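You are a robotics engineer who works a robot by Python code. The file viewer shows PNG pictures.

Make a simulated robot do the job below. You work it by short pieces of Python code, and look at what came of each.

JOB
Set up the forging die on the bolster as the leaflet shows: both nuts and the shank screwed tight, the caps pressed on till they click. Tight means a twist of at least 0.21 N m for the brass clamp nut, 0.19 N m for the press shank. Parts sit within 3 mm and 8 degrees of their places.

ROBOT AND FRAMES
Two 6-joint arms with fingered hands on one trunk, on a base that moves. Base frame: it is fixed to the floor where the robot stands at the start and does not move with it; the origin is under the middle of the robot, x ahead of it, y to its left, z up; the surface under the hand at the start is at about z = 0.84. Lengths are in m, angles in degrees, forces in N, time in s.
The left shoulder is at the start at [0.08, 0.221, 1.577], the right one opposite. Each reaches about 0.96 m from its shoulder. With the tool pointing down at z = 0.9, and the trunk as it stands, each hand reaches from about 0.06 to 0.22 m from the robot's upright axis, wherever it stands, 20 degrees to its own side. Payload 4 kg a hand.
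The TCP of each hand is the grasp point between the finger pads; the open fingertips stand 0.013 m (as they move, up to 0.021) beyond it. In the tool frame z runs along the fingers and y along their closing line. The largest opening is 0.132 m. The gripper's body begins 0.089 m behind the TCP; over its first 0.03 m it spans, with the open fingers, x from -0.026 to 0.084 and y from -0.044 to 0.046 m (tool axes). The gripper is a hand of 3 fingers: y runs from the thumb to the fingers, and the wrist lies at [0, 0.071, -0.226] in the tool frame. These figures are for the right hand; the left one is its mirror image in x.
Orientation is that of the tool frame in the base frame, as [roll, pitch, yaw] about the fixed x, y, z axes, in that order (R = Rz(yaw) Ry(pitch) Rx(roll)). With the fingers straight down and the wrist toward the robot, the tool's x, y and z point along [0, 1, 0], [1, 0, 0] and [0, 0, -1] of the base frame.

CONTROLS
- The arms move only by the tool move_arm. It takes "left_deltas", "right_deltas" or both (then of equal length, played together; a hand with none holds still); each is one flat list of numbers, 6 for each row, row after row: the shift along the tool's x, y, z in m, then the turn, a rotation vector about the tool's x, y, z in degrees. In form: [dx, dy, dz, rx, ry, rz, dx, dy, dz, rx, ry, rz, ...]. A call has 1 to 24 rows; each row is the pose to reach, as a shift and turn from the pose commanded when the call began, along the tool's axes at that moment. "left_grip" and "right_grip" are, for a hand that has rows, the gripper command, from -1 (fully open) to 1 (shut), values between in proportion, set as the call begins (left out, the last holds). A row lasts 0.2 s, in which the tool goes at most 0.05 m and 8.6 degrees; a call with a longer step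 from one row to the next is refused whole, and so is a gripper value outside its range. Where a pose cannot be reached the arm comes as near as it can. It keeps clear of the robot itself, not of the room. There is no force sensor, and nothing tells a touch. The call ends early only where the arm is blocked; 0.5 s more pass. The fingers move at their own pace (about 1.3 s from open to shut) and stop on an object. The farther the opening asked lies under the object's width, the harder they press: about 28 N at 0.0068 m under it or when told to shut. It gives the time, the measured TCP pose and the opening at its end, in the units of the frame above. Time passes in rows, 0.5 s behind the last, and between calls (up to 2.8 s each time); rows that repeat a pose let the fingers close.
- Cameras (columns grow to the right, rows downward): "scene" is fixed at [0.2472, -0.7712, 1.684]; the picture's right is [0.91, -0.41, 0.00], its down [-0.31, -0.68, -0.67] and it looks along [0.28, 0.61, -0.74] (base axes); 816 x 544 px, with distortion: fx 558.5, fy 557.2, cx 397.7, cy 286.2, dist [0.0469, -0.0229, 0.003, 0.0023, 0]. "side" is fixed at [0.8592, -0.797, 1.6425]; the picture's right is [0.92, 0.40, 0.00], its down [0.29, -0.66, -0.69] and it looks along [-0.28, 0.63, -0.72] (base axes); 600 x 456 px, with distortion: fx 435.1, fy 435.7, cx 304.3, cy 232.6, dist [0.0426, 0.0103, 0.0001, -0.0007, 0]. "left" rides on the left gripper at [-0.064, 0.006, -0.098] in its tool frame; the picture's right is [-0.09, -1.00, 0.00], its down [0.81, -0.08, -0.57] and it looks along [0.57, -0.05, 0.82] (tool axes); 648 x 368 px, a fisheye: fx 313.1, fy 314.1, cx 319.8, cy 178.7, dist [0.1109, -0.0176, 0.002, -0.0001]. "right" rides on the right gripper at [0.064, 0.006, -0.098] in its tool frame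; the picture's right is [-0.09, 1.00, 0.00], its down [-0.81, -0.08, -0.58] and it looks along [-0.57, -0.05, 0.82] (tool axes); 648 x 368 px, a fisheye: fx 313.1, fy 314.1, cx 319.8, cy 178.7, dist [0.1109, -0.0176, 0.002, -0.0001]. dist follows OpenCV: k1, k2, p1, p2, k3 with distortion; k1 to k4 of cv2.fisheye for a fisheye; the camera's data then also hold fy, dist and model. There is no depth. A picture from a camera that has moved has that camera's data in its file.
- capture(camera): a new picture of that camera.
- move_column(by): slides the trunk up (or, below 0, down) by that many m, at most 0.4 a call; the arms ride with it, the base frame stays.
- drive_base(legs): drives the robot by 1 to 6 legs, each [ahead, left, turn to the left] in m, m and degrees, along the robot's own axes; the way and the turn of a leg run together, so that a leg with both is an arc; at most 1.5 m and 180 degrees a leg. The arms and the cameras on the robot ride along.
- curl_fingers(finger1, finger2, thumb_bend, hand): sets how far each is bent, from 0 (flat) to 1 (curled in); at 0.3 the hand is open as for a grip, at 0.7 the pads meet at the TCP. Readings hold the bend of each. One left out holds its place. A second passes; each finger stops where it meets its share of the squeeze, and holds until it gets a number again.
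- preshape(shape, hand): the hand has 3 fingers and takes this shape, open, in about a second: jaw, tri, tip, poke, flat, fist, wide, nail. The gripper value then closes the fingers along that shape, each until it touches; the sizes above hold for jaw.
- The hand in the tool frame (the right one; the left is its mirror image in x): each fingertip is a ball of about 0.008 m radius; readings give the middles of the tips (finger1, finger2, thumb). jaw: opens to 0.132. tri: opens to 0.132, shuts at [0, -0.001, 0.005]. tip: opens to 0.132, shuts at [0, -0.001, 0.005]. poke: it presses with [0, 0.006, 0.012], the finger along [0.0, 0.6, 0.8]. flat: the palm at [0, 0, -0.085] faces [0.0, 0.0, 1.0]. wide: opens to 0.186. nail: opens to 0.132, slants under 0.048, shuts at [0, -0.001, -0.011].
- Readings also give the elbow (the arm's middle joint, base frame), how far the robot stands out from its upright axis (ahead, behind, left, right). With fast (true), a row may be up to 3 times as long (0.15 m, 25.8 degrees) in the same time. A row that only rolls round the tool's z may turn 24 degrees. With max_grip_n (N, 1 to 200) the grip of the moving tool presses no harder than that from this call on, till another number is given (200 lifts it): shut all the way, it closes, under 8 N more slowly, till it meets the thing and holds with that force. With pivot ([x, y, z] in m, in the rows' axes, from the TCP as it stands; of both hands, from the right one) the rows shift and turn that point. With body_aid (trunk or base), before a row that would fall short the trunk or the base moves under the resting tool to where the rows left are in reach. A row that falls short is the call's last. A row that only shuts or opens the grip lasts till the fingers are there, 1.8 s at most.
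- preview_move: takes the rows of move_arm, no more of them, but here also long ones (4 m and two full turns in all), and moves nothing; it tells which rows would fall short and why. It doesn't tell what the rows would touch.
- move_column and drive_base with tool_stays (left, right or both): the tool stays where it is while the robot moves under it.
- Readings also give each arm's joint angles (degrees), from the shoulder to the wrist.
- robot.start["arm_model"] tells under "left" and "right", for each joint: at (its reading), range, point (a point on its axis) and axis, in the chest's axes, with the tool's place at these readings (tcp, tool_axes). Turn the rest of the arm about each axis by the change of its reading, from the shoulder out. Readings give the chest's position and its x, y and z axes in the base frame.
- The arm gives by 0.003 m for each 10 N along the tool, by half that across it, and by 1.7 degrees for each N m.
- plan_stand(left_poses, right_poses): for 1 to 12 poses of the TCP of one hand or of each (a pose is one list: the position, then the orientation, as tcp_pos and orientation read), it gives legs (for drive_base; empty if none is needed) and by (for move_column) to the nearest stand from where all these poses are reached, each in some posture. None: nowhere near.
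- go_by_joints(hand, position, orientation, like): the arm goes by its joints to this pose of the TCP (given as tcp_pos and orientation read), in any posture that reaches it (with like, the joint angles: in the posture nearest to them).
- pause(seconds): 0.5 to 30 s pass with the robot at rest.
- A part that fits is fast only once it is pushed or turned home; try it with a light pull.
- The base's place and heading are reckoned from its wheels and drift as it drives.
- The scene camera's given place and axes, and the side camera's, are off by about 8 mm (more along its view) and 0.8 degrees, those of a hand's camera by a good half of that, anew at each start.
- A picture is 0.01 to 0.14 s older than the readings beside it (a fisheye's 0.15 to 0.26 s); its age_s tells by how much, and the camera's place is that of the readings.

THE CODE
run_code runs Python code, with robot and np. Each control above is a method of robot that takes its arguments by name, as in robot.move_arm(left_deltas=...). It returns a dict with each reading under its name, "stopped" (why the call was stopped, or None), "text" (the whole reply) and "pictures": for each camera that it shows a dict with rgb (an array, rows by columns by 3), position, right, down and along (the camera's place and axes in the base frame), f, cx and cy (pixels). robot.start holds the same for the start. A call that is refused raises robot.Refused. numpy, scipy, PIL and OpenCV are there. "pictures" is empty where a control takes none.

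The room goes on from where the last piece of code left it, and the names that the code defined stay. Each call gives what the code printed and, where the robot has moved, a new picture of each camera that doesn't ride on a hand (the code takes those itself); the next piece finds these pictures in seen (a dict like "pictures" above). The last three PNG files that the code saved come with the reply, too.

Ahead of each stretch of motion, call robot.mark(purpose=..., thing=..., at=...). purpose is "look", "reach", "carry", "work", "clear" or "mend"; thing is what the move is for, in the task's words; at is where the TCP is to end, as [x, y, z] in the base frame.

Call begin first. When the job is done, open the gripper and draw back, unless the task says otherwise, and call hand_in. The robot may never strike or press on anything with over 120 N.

Request:
begin()

```text
The code runs in /workdir/runs/start0.
clock: 0.0
left_tcp_pos: [0.7294, 0.2207, 1.082]
left_orientation: [151.4, 0.0, 90.0]
left_finger_gap: 0.1321
left_shape: jaw
left_bend: [0.3, 0.3, 0.3]
left_fingertips: [[-0.0129, 0.0741, 0.0049], [0.0122, 0.0743, 0.0046], [-0.0003, -0.075, 0.0035]]
left_joint angles: [0.0, 36.6, 0.0, 62.9, 0.0, -110.6, 0.0]
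left_elbow: [0.3352, 0.2217, 1.2994]
right_tcp_pos: [0.6742, -0.1131, 1.0789]
right_orientation: [-179.8, 0.1, 89.9]
right_finger_gap: 0.132
right_shape: jaw
right_bend: [0.3, 0.3, 0.3]
right_fingertips: [[0.0121, 0.0737, 0.005], [-0.0124, 0.074, 0.005], [0.0, -0.0748, 0.004]]
right_joint angles: [-9.3, 60.9, 0.0, 15.0, 6.5, -115.3, 9.9]
right_elbow: [0.422, -0.1634, 1.4271]
trunk travel left (down, up): [-0.829, 0.011]
robot x, y, heading: [0.0031, -0.0009, -0.3]
stands out: [0.807, 0.29, 0.293, 0.303]
chest position: [0.006, -0.0001, 1.5772]
chest axes: [[1.0, 0.0, -0.0039], [0.0, 1.0, -0.0003], [0.0039, 0.0003, 1.0]]
at 0 s; pictures: scene, side
```

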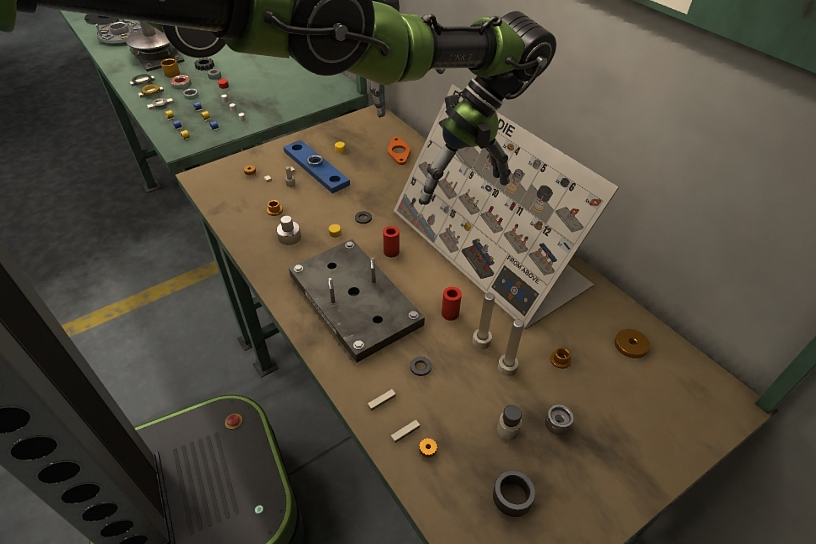

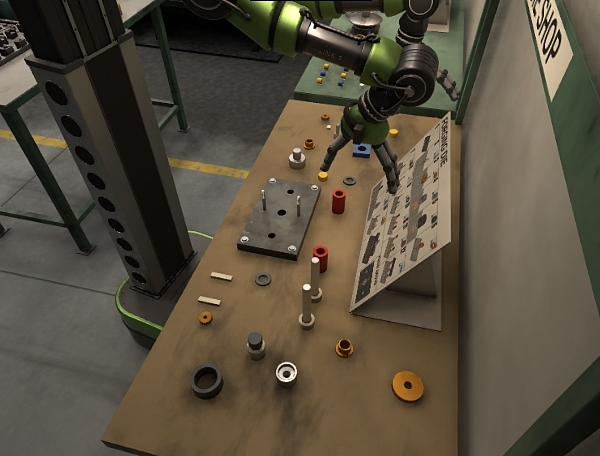

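```python
import cv2, os
from PIL import Image
print(robot.start.keys())
print(robot.start["arm_model"])
P={}
for c in ["scene","side","left","right"]:
    r=robot.capture(camera=c)
    print(r.keys() if c=="scene" else "")
    p=r["pictures"][c]; P[c]=p
    print(c,{k:(v if k!='rgb' else v.shape) for k,v in p.items()})
def save(name,im,s=1):
    if s!=1: im=cv2.resize(im,None,fx=s,fy=s,interpolation=cv2.INTER_CUBIC)
    Image.fromarray(im).save(name)
save("l.png",P['left']['rgb'],2); save("r.png",P['right']['rgb'],2)
save("s.png",P['scene']['rgb'][70:340,380:630],5)
```

```text
dict_keys(['stopped', 'text', 'clock', 'left_tcp_pos', 'left_orientation', 'left_finger_gap', 'left_shape', 'left_bend', 'left_fingertips', 'left_joint angles', 'left_elbow', 'right_tcp_pos', 'right_orientation', 'right_finger_gap', 'right_shape', 'right_bend', 'right_fingertips', 'right_joint angles', 'right_elbow', 'trunk travel left (down, up)', 'robot x, y, heading', 'stands out', 'chest position', 'chest axes', 'pictures', 'arm_model'])
{'left': {'at': [0.0, 36.59, 0.0, 62.87, 0.0, -110.65, 0.0], 'range': [[-107.0, 107.0], [-66.0, 124.0], [0.0, 0.0], [2.0, 147.0], [-164.0, 164.0], [-115.0, 115.0], [-172.0, 172.0]], 'point': [[0.0734, 0.2203, 0.1041], [0.0738, 0.2203, 0.0005], [0.1412, 0.2204, -0.0896], [0.3289, 0.2204, -0.2769], [0.4432, 0.2204, -0.2959], [0.6724, 0.2204, -0.2568], [0.6591, 0.2204, -0.3255]], 'axis': [[-0.0039, -0.0003, 1.0], [0.0, -1.0, -0.0003], [0.0, 0.0, 0.0], [0.0, -1.0, -0.0003], [-0.9857, 0.0001, -0.1683], [0.0, -1.0, -0.0004], [0.1901, -0.0004, 0.9818]], 'slides': [False, False, False, False, False, False, False], 'tcp': [0.7201, 0.2205, -0.4883], 'tool_axes': [[0.0, 1.0, 0.0004], [0.8742, -0.0002, 0.4855], [0.4855, 0.0003, -0.8742]]}, 'right': {'at': [-9.25, 60.93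, 0.0, 15.03, 6.54, -115.33, 9.94], 'range': [[-107.0, 107.0], [-66.0, 124.0], [0.0, 0.0], [2.0, 147.0], [-164.0, 164.0], [-115.0, 115.0], [-172.0, 172.0]], 'point': [[0.0734, -0.2214, 0.104], [0.0738, -0.2213, 0.0004], [0.171, -0.2055, -0.0539], [0.416, -0.1656, -0.1473], [0.512, -0.15, -0.2103], [0.7349, -0.1137, -0.2658], [0.6902, -0.1137, -0.3197]], 'axis': [[0.0039, 0.0003, -1.0], [0.1608, -0.987, 0.0003], [0.0, 0.0, 0.0], [0.1608, -0.987, 0.0003], [0.9585, 0.1561, -0.2387], [0.1329, -0.985, -0.1103], [-0.6382, 0.0001, -0.7699]], 'slides': [False, False, False, False, False, False, False], 'tcp': [0.6656, -0.1137, -0.4918], 'tool_axes': [[-0.0001, 1.0, 0.0002], [1.0, 0.0001, 0.006], [0.006, 0.0002, -1.0]]}}
dict_keys(['stopped', 'text', 'taken', 'pictures'])
scene {'position': array([ 0.2472, -0.7712,  1.684 ]), 'right': array([ 0.9114, -0.4116,  0.    ]), 'down': array([-0.3058, -0.6771, -0.6693]), 'along': array([ 0.2755,  0.61  , -0.743 ]), 'f': 558.5, 'cx': 397.7, 'cy': 286.2, 'fy': 557.2, 'dist': array([ 0.0469, -0.0229,  0.003 ,  0.0023,  0.    ]), 'model': 'radial', 'age_s': 0.036, 'rgb': (544, 816, 3)}

side {'position': array([ 0.8592, -0.797 ,  1.6425]), 'right': array([0.9154, 0.4026, 0.    ]), 'down': array([ 0.2902, -0.6599, -0.6931]), 'along': array([-0.279 ,  0.6344, -0.7209]), 'f': 435.1, 'cx': 304.3, 'cy': 232.6, 'fy': 435.7, 'dist': array([ 0.0426,  0.0103,  0.0001, -0.0007,  0.    ]), 'model': 'radial', 'age_s': 0.043, 'rgb': (456, 600, 3)}

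left {'position': array([0.6883, 0.1575, 1.1724]), 'right': array([-0.8743, -0.0923, -0.4766]), 'down': array([-0.3418,  0.8142,  0.4694]), 'along': array([ 0.3447,  0.5733, -0.7433]), 'f': 313.1, 'cx': 319.8, 'cy': 178.7, 'fy': 314.1, 'dist': array([ 1.109e-01, -1.760e-02,  2.000e-03, -1.000e-04]), 'model': 'fisheye', 'age_s': 0.243, 'rgb': (368, 648, 3)}

right {'position': array([ 0.6798, -0.0478,  1.1779]), 'right': array([ 0.9957, -0.0925, -0.0014]), 'down': array([-0.0749, -0.8144,  0.5754]), 'along': array([-0.0545, -0.5729, -0.8178]), 'f': 313.1, 'cx': 319.8, 'cy': 178.7, 'fy': 314.1, 'dist': array([ 1.109e-01, -1.760e-02,  2.000e-03, -1.000e-04]), 'model': 'fisheye', 'age_s': 0.244, 'rgb': (368, 648, 3)}
at 0 s; pictures: l.png, r.png, s.png
```

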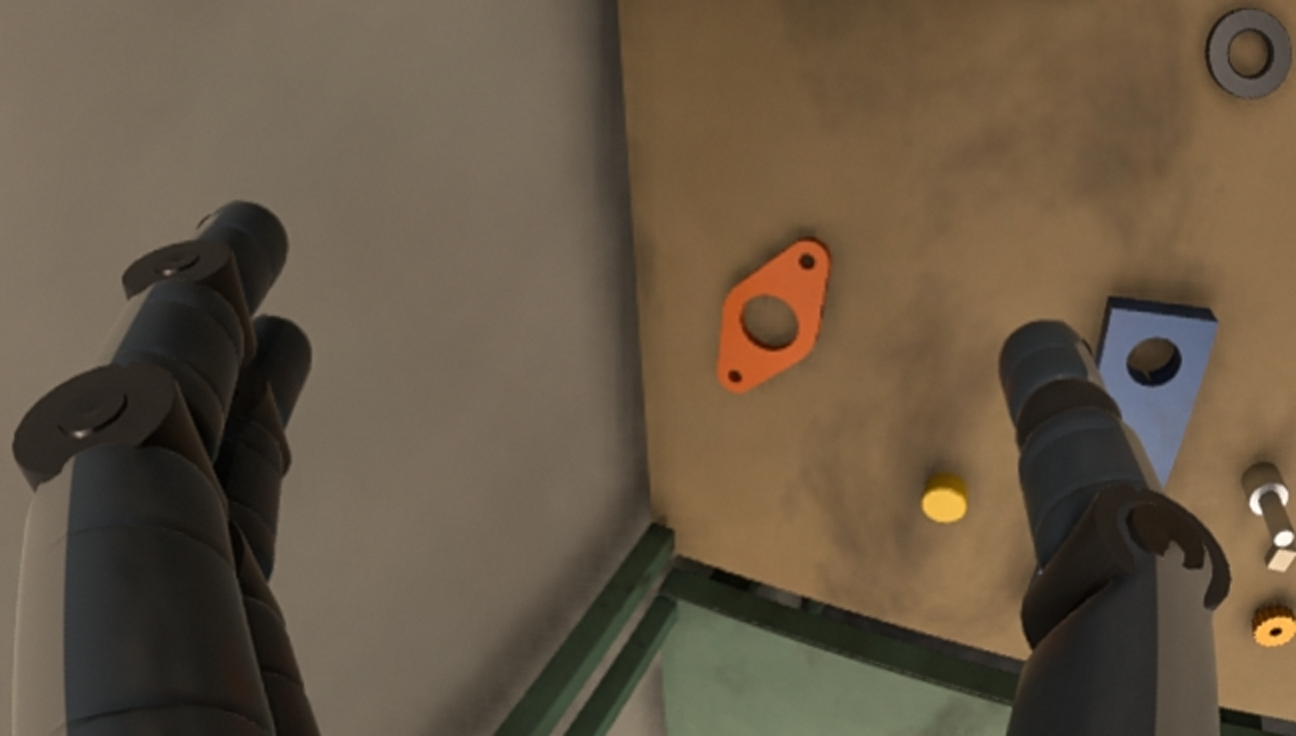

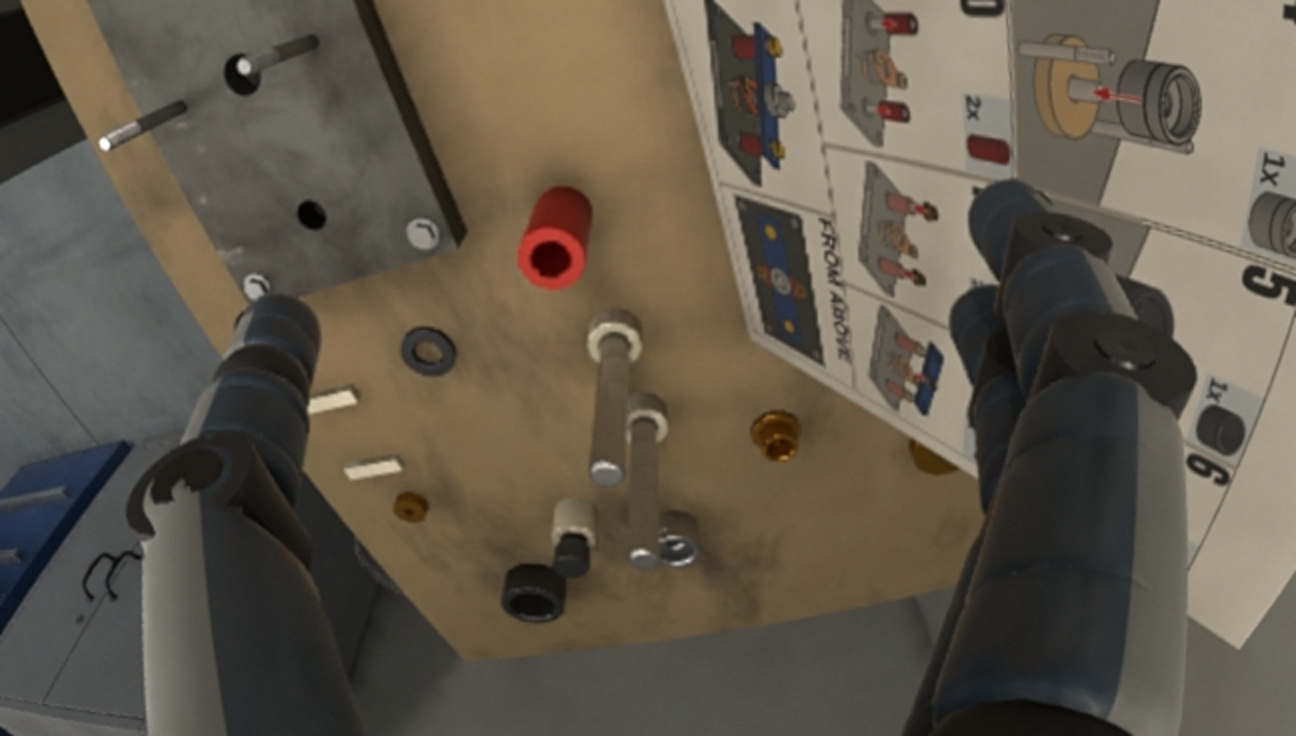

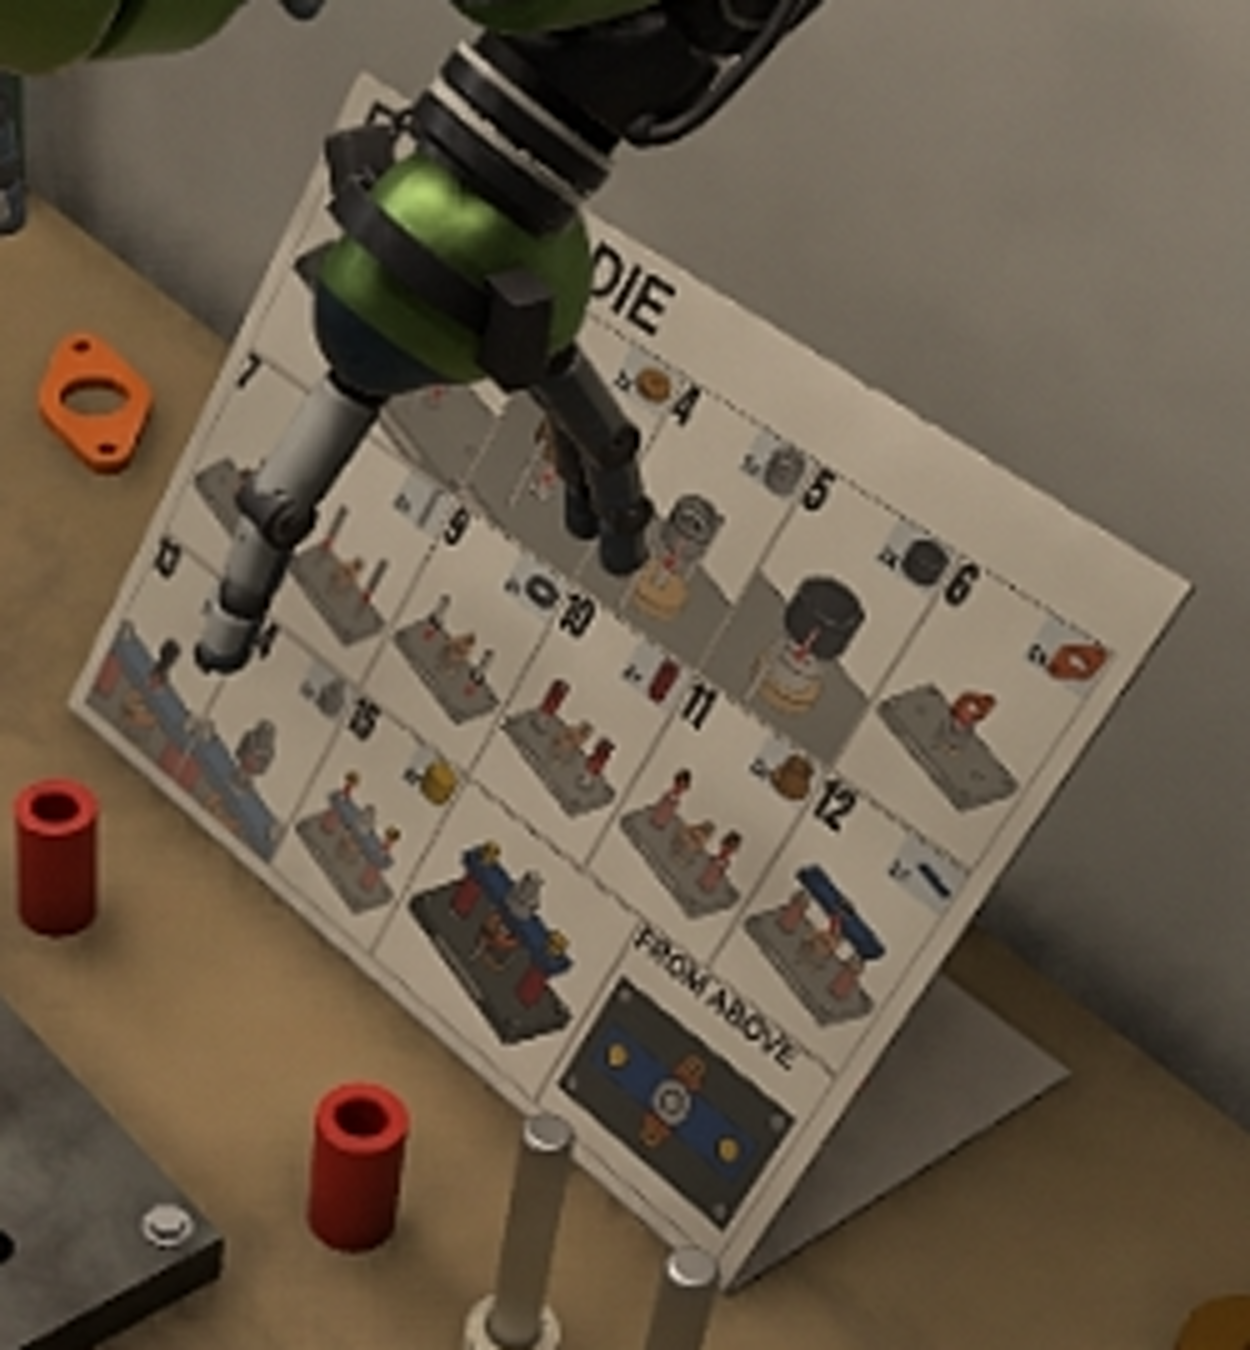

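```python
def avg(c,n=8):
    ims=[];
    for i in range(n):
        p=robot.capture(camera=c)["pictures"][c]; ims.append(p['rgb'].astype(np.float32))
    p=dict(p); p['rgb']=np.clip(np.mean(ims,0),0,255).astype(np.uint8); p['f32']=np.mean(ims,0)
    return p
S0=avg('scene'); D0=avg('side'); L0=avg('left',4); R0=avg('right',4)
def crop(p,x0,y0,x1,y1,s,name,g=1.0,grid=True):
    im=p['rgb'][y0:y1,x0:x1].astype(np.float32)
    im=(255*(im/255)**g).astype(np.uint8)
    im=cv2.resize(im,None,fx=s,fy=s,interpolation=cv2.INTER_CUBIC)
    if grid:
        st=10 if s>=5 else 20
        for x in range((x0//st+1)*st,x1,st):
            X=int((x-x0+.5)*s); cv2.line(im,(X,0),(X,8),(0,255,255),1); 
            if x%(2*st)==0: cv2.putText(im,str(x),(X-12,20),0,0.4,(0,255,255),1)
        for y in range((y0//st+1)*st,y1,st):
            Y=int((y-y0+.5)*s); cv2.line(im,(0,Y),(8,Y),(0,255,255),1); 
            if y%(2*st)==0: cv2.putText(im,str(y),(10,Y+4),0,0.4,(0,255,255),1)
    if name: Image.fromarray(im).save(name)
    return im
crop(S0,230,120,430,280,7,'a.png',.7)
crop(S0,350,280,670,530,4,'b.png',.7)
crop(D0,170,230,440,420,5,'c.png',.8)
print(robot.capture(camera='scene')['text'])
```

```text
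taken
at 0 s; pictures: a.png, b.png, c.png
```

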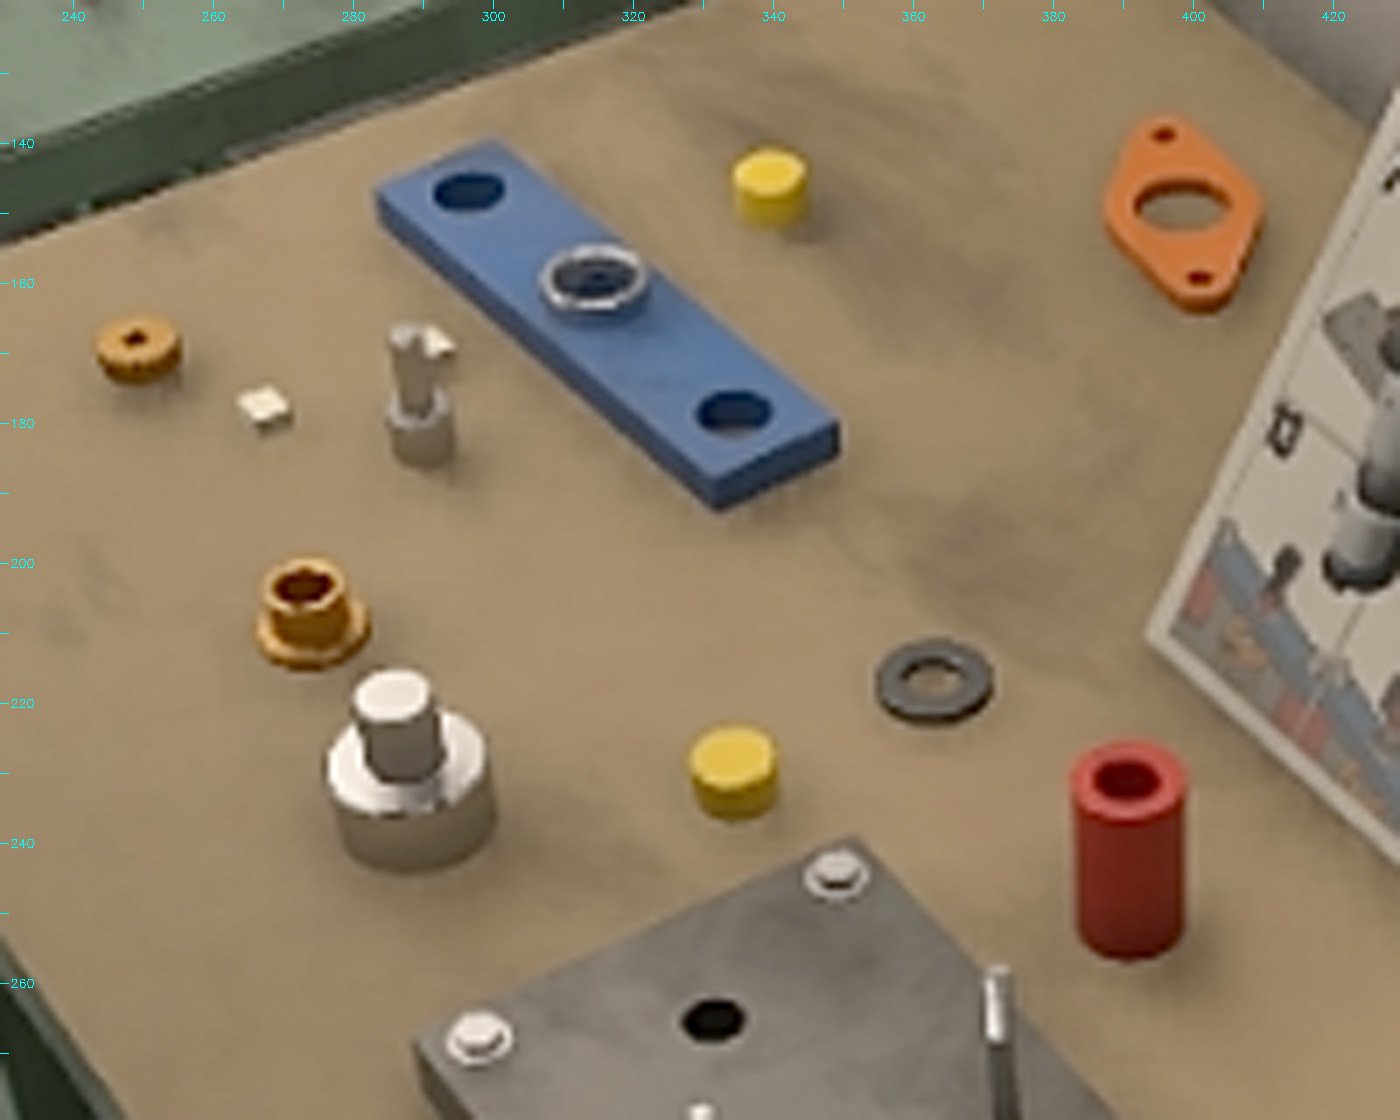

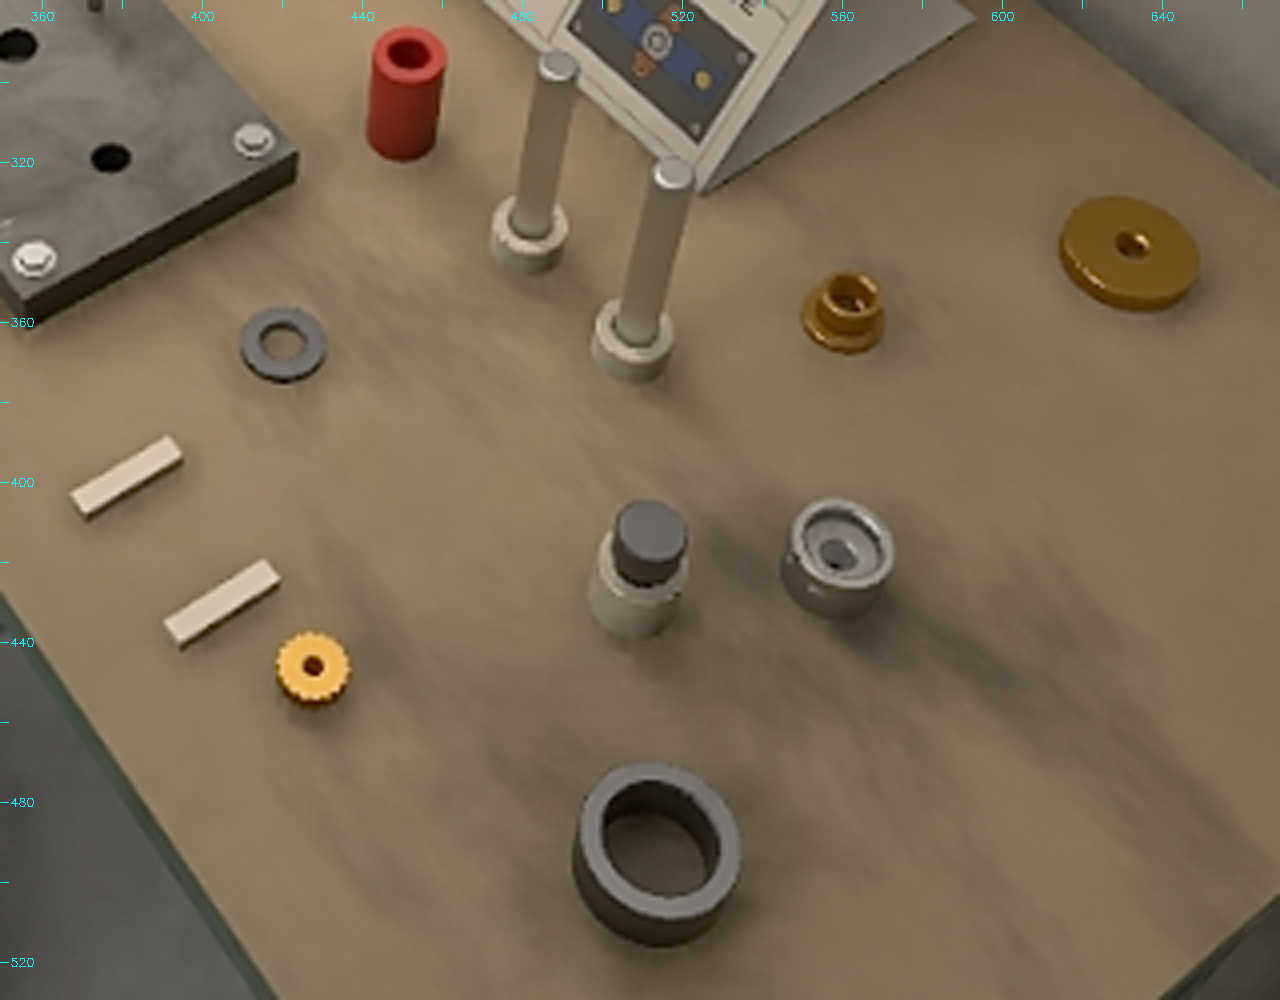

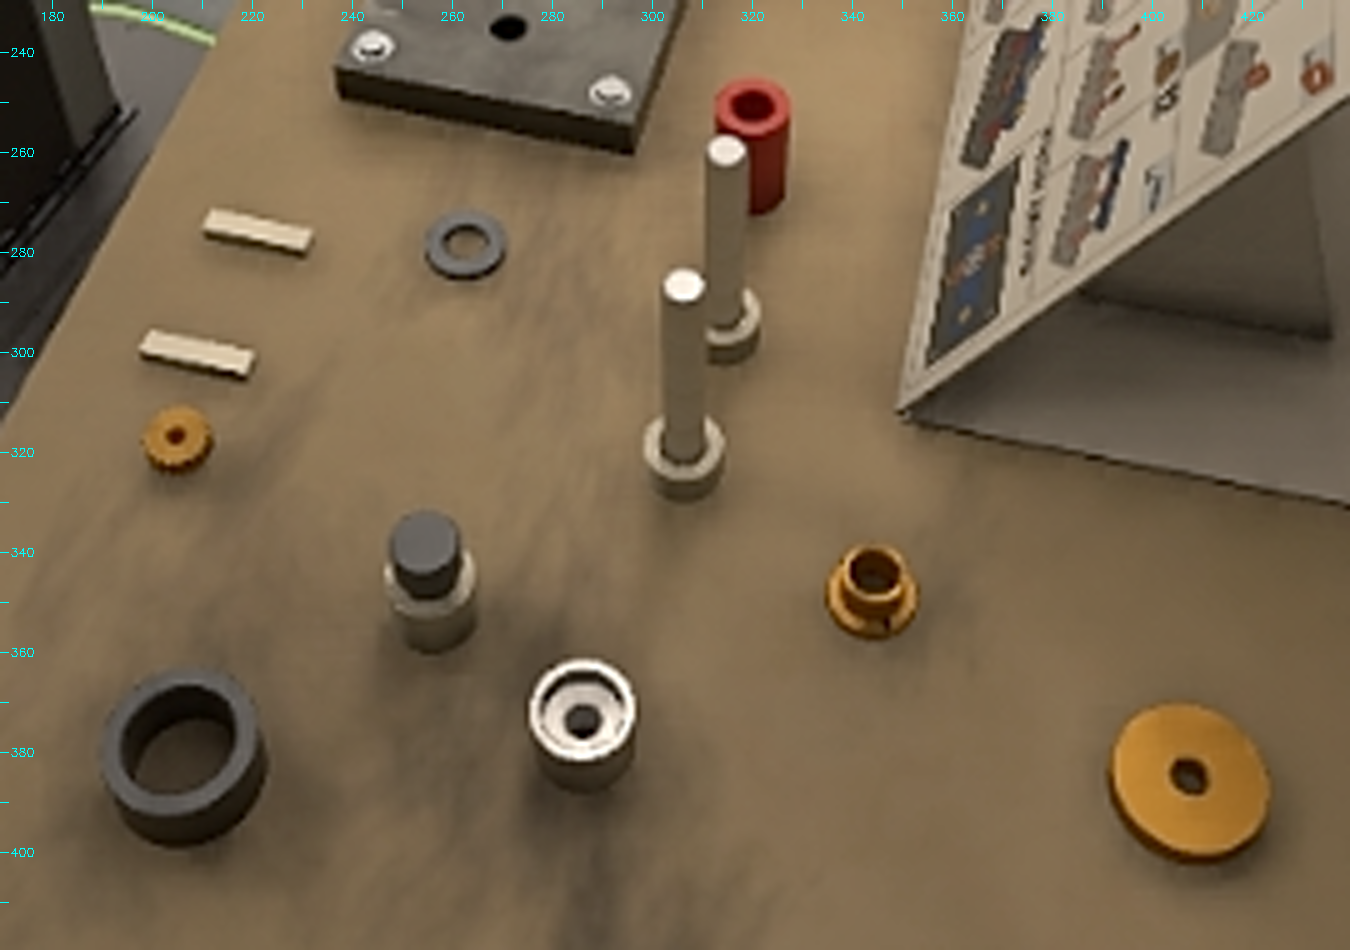

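```python
from scipy.spatial.transform import Rotation as Rot
from scipy.optimize import least_squares
def Kof(p): return np.array([[p['f'],0,p['cx']],[0,p['fy'],p['cy']],[0,0,1.]])
def Rc(p):
    M=np.array([p['right'],p['down'],p['along']]).T
    u,s,vt=np.linalg.svd(M); return u@vt
def proj(p,X):
    X=np.atleast_2d(np.array(X,float)); c=(X-p['position'])@Rc(p)
    d=p['dist']
    if p['model']=='fisheye':
        r=np.hypot(c[:,0],c[:,1]); th=np.arctan2(r,c[:,2])
        td=th*(1+d[0]*th**2+d[1]*th**4+d[2]*th**6+d[3]*th**8); k=td/np.maximum(r,1e-12)
        x=c[:,0]*k; y=c[:,1]*k
    else:
        a=c[:,0]/c[:,2]; b=c[:,1]/c[:,2]; r2=a*a+b*b; k=1+d[0]*r2+d[1]*r2**2+d[4]*r2**3
        x=a*k+2*d[2]*a*b+d[3]*(r2+2*a*a); y=b*k+d[2]*(r2+2*b*b)+2*d[3]*a*b
    return np.c_[p['f']*x+p['cx'],p['fy']*y+p['cy']]
def ray(p,uv):
    uv=np.array(uv,float).reshape(-1,1,2)
    if p['model']=='fisheye': n=cv2.fisheye.undistortPoints(uv,Kof(p),np.array(p['dist'],float))
    else: n=cv2.undistortPoints(uv,Kof(p),np.array(p['dist'],float))
    n=n.reshape(-1,2); v=np.c_[n,np.ones(len(n))]@Rc(p).T
    return v/np.linalg.norm(v,axis=1)[:,None]
def onz(p,uv,z):
    v=ray(p,uv); t=(z-p['position'][2])/v[:,2]; r=p['position']+v*t[:,None]
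    return r[0] if len(r)==1 else r
def tri(*obs):
    A=np.zeros((3,3));b=np.zeros(3)
    for p,uv in obs:
        v=ray(p,uv)[0]; M=np.eye(3)-np.outer(v,v); A+=M; b+=M@p['position']
    X=np.linalg.solve(A,b)
    return X,[np.round(proj(p,X)[0]-uv,1) for p,uv in obs]
np.set_printoptions(precision=4,suppress=True,linewidth=150)
pts={'leafBR':((525.5,327),(349.5,312)),'leafTR':((618,187),(451,241)),'leafTL':((452,84.5),(449,112)),
'disk':((632.5,340.5),(407,384.5)),'ring':((514.5,489),(205.5,378)),'die':((560,415.5),(286,371)),'punch':((512,413.5),(254.5,338.5)),
'nutR':((427.5,446),(204.7,316.5)),'pil1':((489,295.8),(314.5,259.5)),'pil2':((517.5,322.7),(306,286.5)),'spr':((451.5,293),(320,250.3)),'wash':((420,364.7),(262.3,277.7)),'bush':((562.7,353),(344.3,343.5)),
'holeR':((377,318.7),(271,234)),'b1':((357.7,343.8),(243.7,238.3)),'b2':((412.5,314.2),(291.2,247.5))}
for k,(a,b) in pts.items(): print(k,*tri((S0,a),(D0,b)))
crop(D0,220,90,420,270,7,'c.png',.8)
crop(S0,280,230,440,370,8,'a.png',.7)
```

```text
leafBR [ 0.7357 -0.2752  0.8456] [array([-0.2, -0.6]), array([-0.2,  0.5])]
leafTR [ 0.884  -0.2425  1.1043] [array([-0. , -0.2]), array([-0.1,  0.2])]
leafTL [0.8011 0.1808 1.0968] [array([0. , 0.5]), array([ 0.2, -0.4])]
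disk [ 0.8886 -0.3873  0.8557] [array([-0. , -0.1]), array([-0. ,  0.1])]
ring [ 0.5417 -0.5345  0.8665] [array([-0.8, -1.9]), array([-0.8,  1.4])]
die [ 0.6734 -0.4627  0.8679] [array([-0.6, -1.5]), array([-0.6,  1.3])]
punch [ 0.5947 -0.4377  0.8911] [array([-0.7, -1.8]), array([-0.7,  1.4])]
nutR [ 0.4589 -0.4147  0.8506] [array([-0.7, -2.1]), array([-0.8,  1.4])]
pil1 [ 0.6468 -0.2636  0.9652] [array([-0.2, -0.7]), array([-0.2,  0.5])]
pil2 [ 0.6585 -0.3337  0.9663] [array([-0.2, -0.7]), array([-0.3,  0.6])]
spr [ 0.6256 -0.1782  0.8947] [array([-0.2, -0.9]), array([-0.3,  0.7])]
wash [ 0.5185 -0.2665  0.841 ] [array([-0.4, -1.3]), array([-0.4,  0.9])]
bush [ 0.7536 -0.3609  0.8627] [array([-0.4, -1. ]), array([-0.4,  0.9])]
holeR [ 0.4836 -0.1509  0.861 ] [array([-0.4, -1.6]), array([-0.5,  1.1])]
b1 [ 0.4289 -0.1906  0.861 ] [array([-0.4, -1.5]), array([-0.5,  1.1])]
b2 [ 0.5486 -0.1709  0.8621] [array([-0.3, -1. ]), array([-0.3,  0.7])]
at 0 s; pictures: c.png, a.png
```

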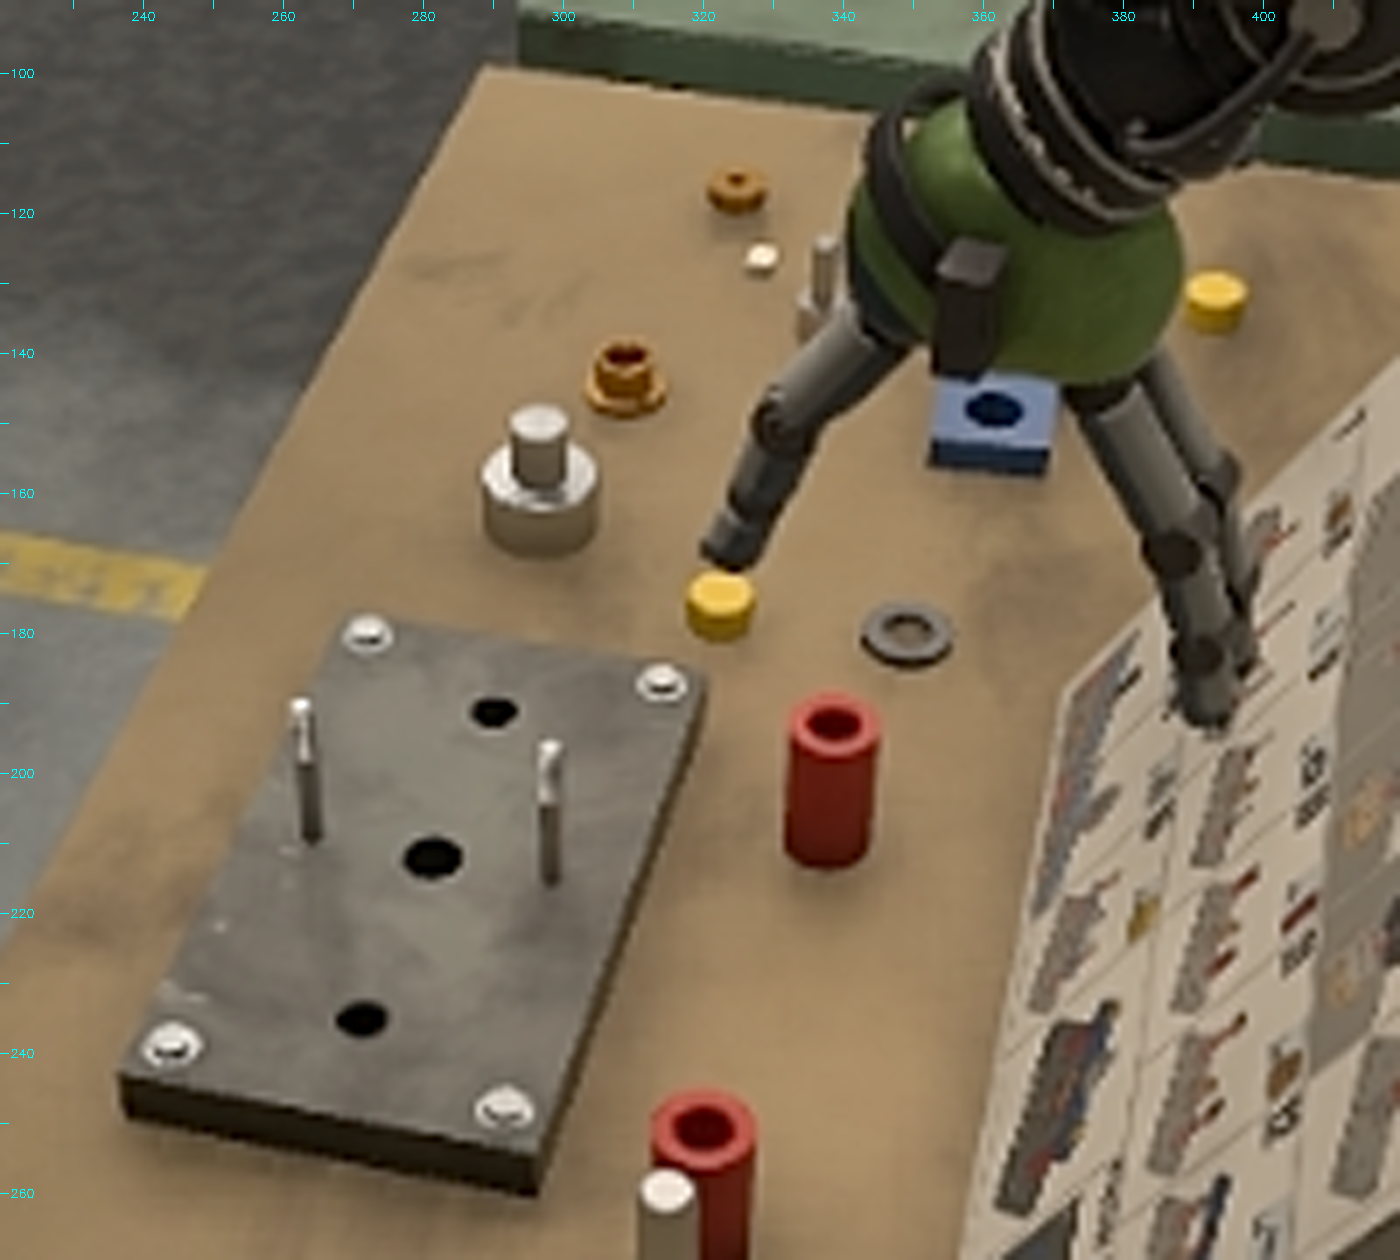

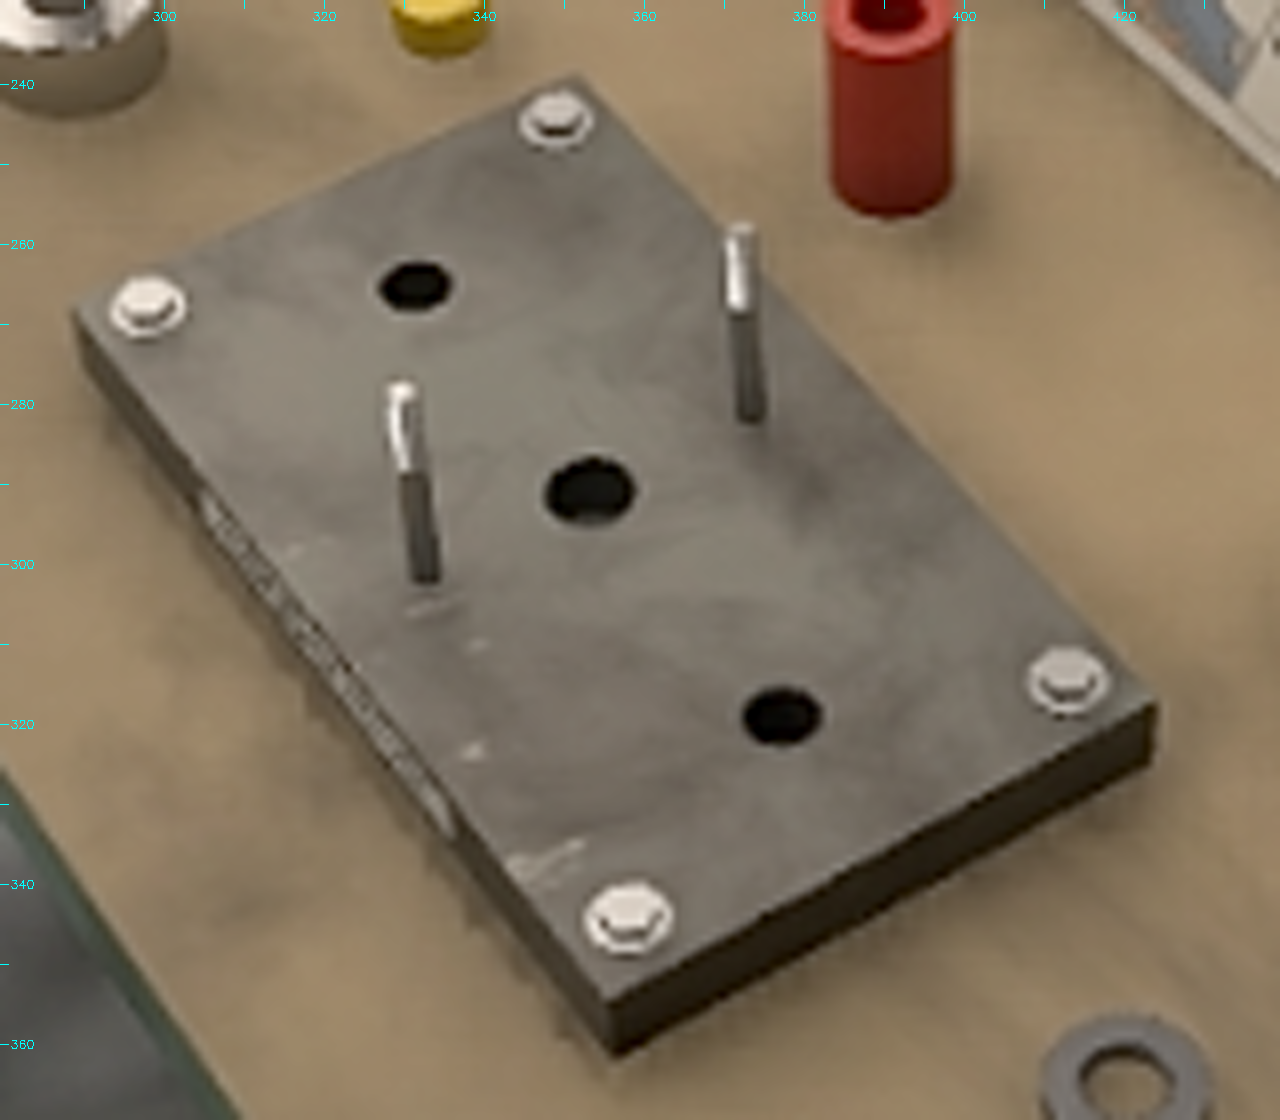

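```python
BR=np.array([0.7357,-0.2752,0.8456]);TR=np.array([0.884,-0.2425,1.1043]);TL=np.array([0.8011,0.1808,1.0968])
BL=BR+TL-TR
def rect(p,W=1500,m=0.02,u0=0,u1=1,v0=0,v1=1):
    H=int(W*np.linalg.norm(TR-BR)*(v1-v0)/np.linalg.norm(TR-TL)/(u1-u0))
    u,v=np.meshgrid(np.linspace(u0-m,u1+m,W),np.linspace(v0-m,v1+m,H))
    X=TL+u[...,None]*(TR-TL)+v[...,None]*(BR-TR)
    q=proj(p,X.reshape(-1,3)).reshape(H,W,2).astype(np.float32)
    im=cv2.remap(p.get('f32',p['rgb'].astype(np.float32)),q[...,0],q[...,1],cv2.INTER_CUBIC)
    return np.clip(im*230/np.percentile(im,97),0,255).astype(np.uint8)
save('a.png',rect(S0)); save('b.png',rect(D0))
print(BL, np.cross(TR-TL,TR-BR)/np.linalg.norm(np.cross(TR-TL,TR-BR)))
pts={'shank':((285.5,218.5),(296.3,149.7)),'bushL':((272.7,203),(308.7,140.3)),'nutL':((248.7,168),(324.5,115.8)),'blk':((267,177),(328,126)),'pin':((287.5,167),(337.3,124)),
'cap1':((334,227.8),(322,174)),'cap2':((339.5,143.7),(393,130.7)),'washL':((363,216),(349,179.3)),'sprL':((390.3,230.7),(338.3,192.8)),'plateh':((334.3,178),(361.3,147.8)),
'holeL':((331.3,265),(289.8,191)),'holeC':((353.2,290.7),(281,211.8)),'stud1':((329.5,278),(262.3,190)),'stud2':((372,258.3),(297.8,196)),'b3':((298,267.3),(271.8,180)),'b4':((349,244),(313.7,187))}
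for k,(a,b) in pts.items(): print(k,*tri((S0,a),(D0,b)))
```

```text
[0.6528 0.1481 0.8381] [-0.8481 -0.1571  0.506 ]
shank [0.4053 0.1745 0.8792] [array([-0.2, -0.9]), array([-0.2,  0.6])]
bushL [0.4006 0.279  0.8457] [array([-0.2, -0.8]), array([-0.2,  0.6])]
nutL [0.3855 0.4523 0.8338] [array([-0.1, -0.6]), array([-0.1,  0.5])]
blk [0.4183 0.4023 0.8305] [array([-0.2, -0.8]), array([-0.2,  0.6])]
pin [0.4652 0.36   0.8745] [array([-0.2, -0.8]), array([-0.2,  0.6])]
cap1 [0.5022 0.1414 0.8433] [array([-0.2, -0.9]), array([-0.2,  0.6])]
cap2 [0.629  0.4484 0.8407] [array([-0.1, -0.3]), array([-0.1,  0.3])]
washL [0.5796 0.1606 0.835 ] [array([-0.1, -0.7]), array([-0.2,  0.5])]
sprL [0.5921 0.0308 0.8913] [array([-0.1, -0.5]), array([-0.1,  0.4])]
plateh [0.5653 0.3128 0.8427] [array([-0.1, -0.5]), array([-0.1,  0.4])]
holeL [0.4542 0.0227 0.8551] [array([-0.2, -1. ]), array([-0.3,  0.7])]
holeC [ 0.4692 -0.064   0.8569] [array([-0.3, -1.1]), array([-0.3,  0.8])]
stud1 [ 0.4231 -0.0713  0.9215] [array([-0.2, -1.1]), array([-0.3,  0.8])]
stud2 [ 0.5151 -0.0566  0.9222] [array([-0.2, -1. ]), array([-0.3,  0.8])]
b3 [0.389  0.0424 0.8575] [array([-0.2, -1. ]), array([-0.3,  0.7])]
b4 [0.5091 0.0627 0.858 ] [array([-0.1, -0.6]), array([-0.2,  0.5])]
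at 0 s; pictures: a.png, b.png
```

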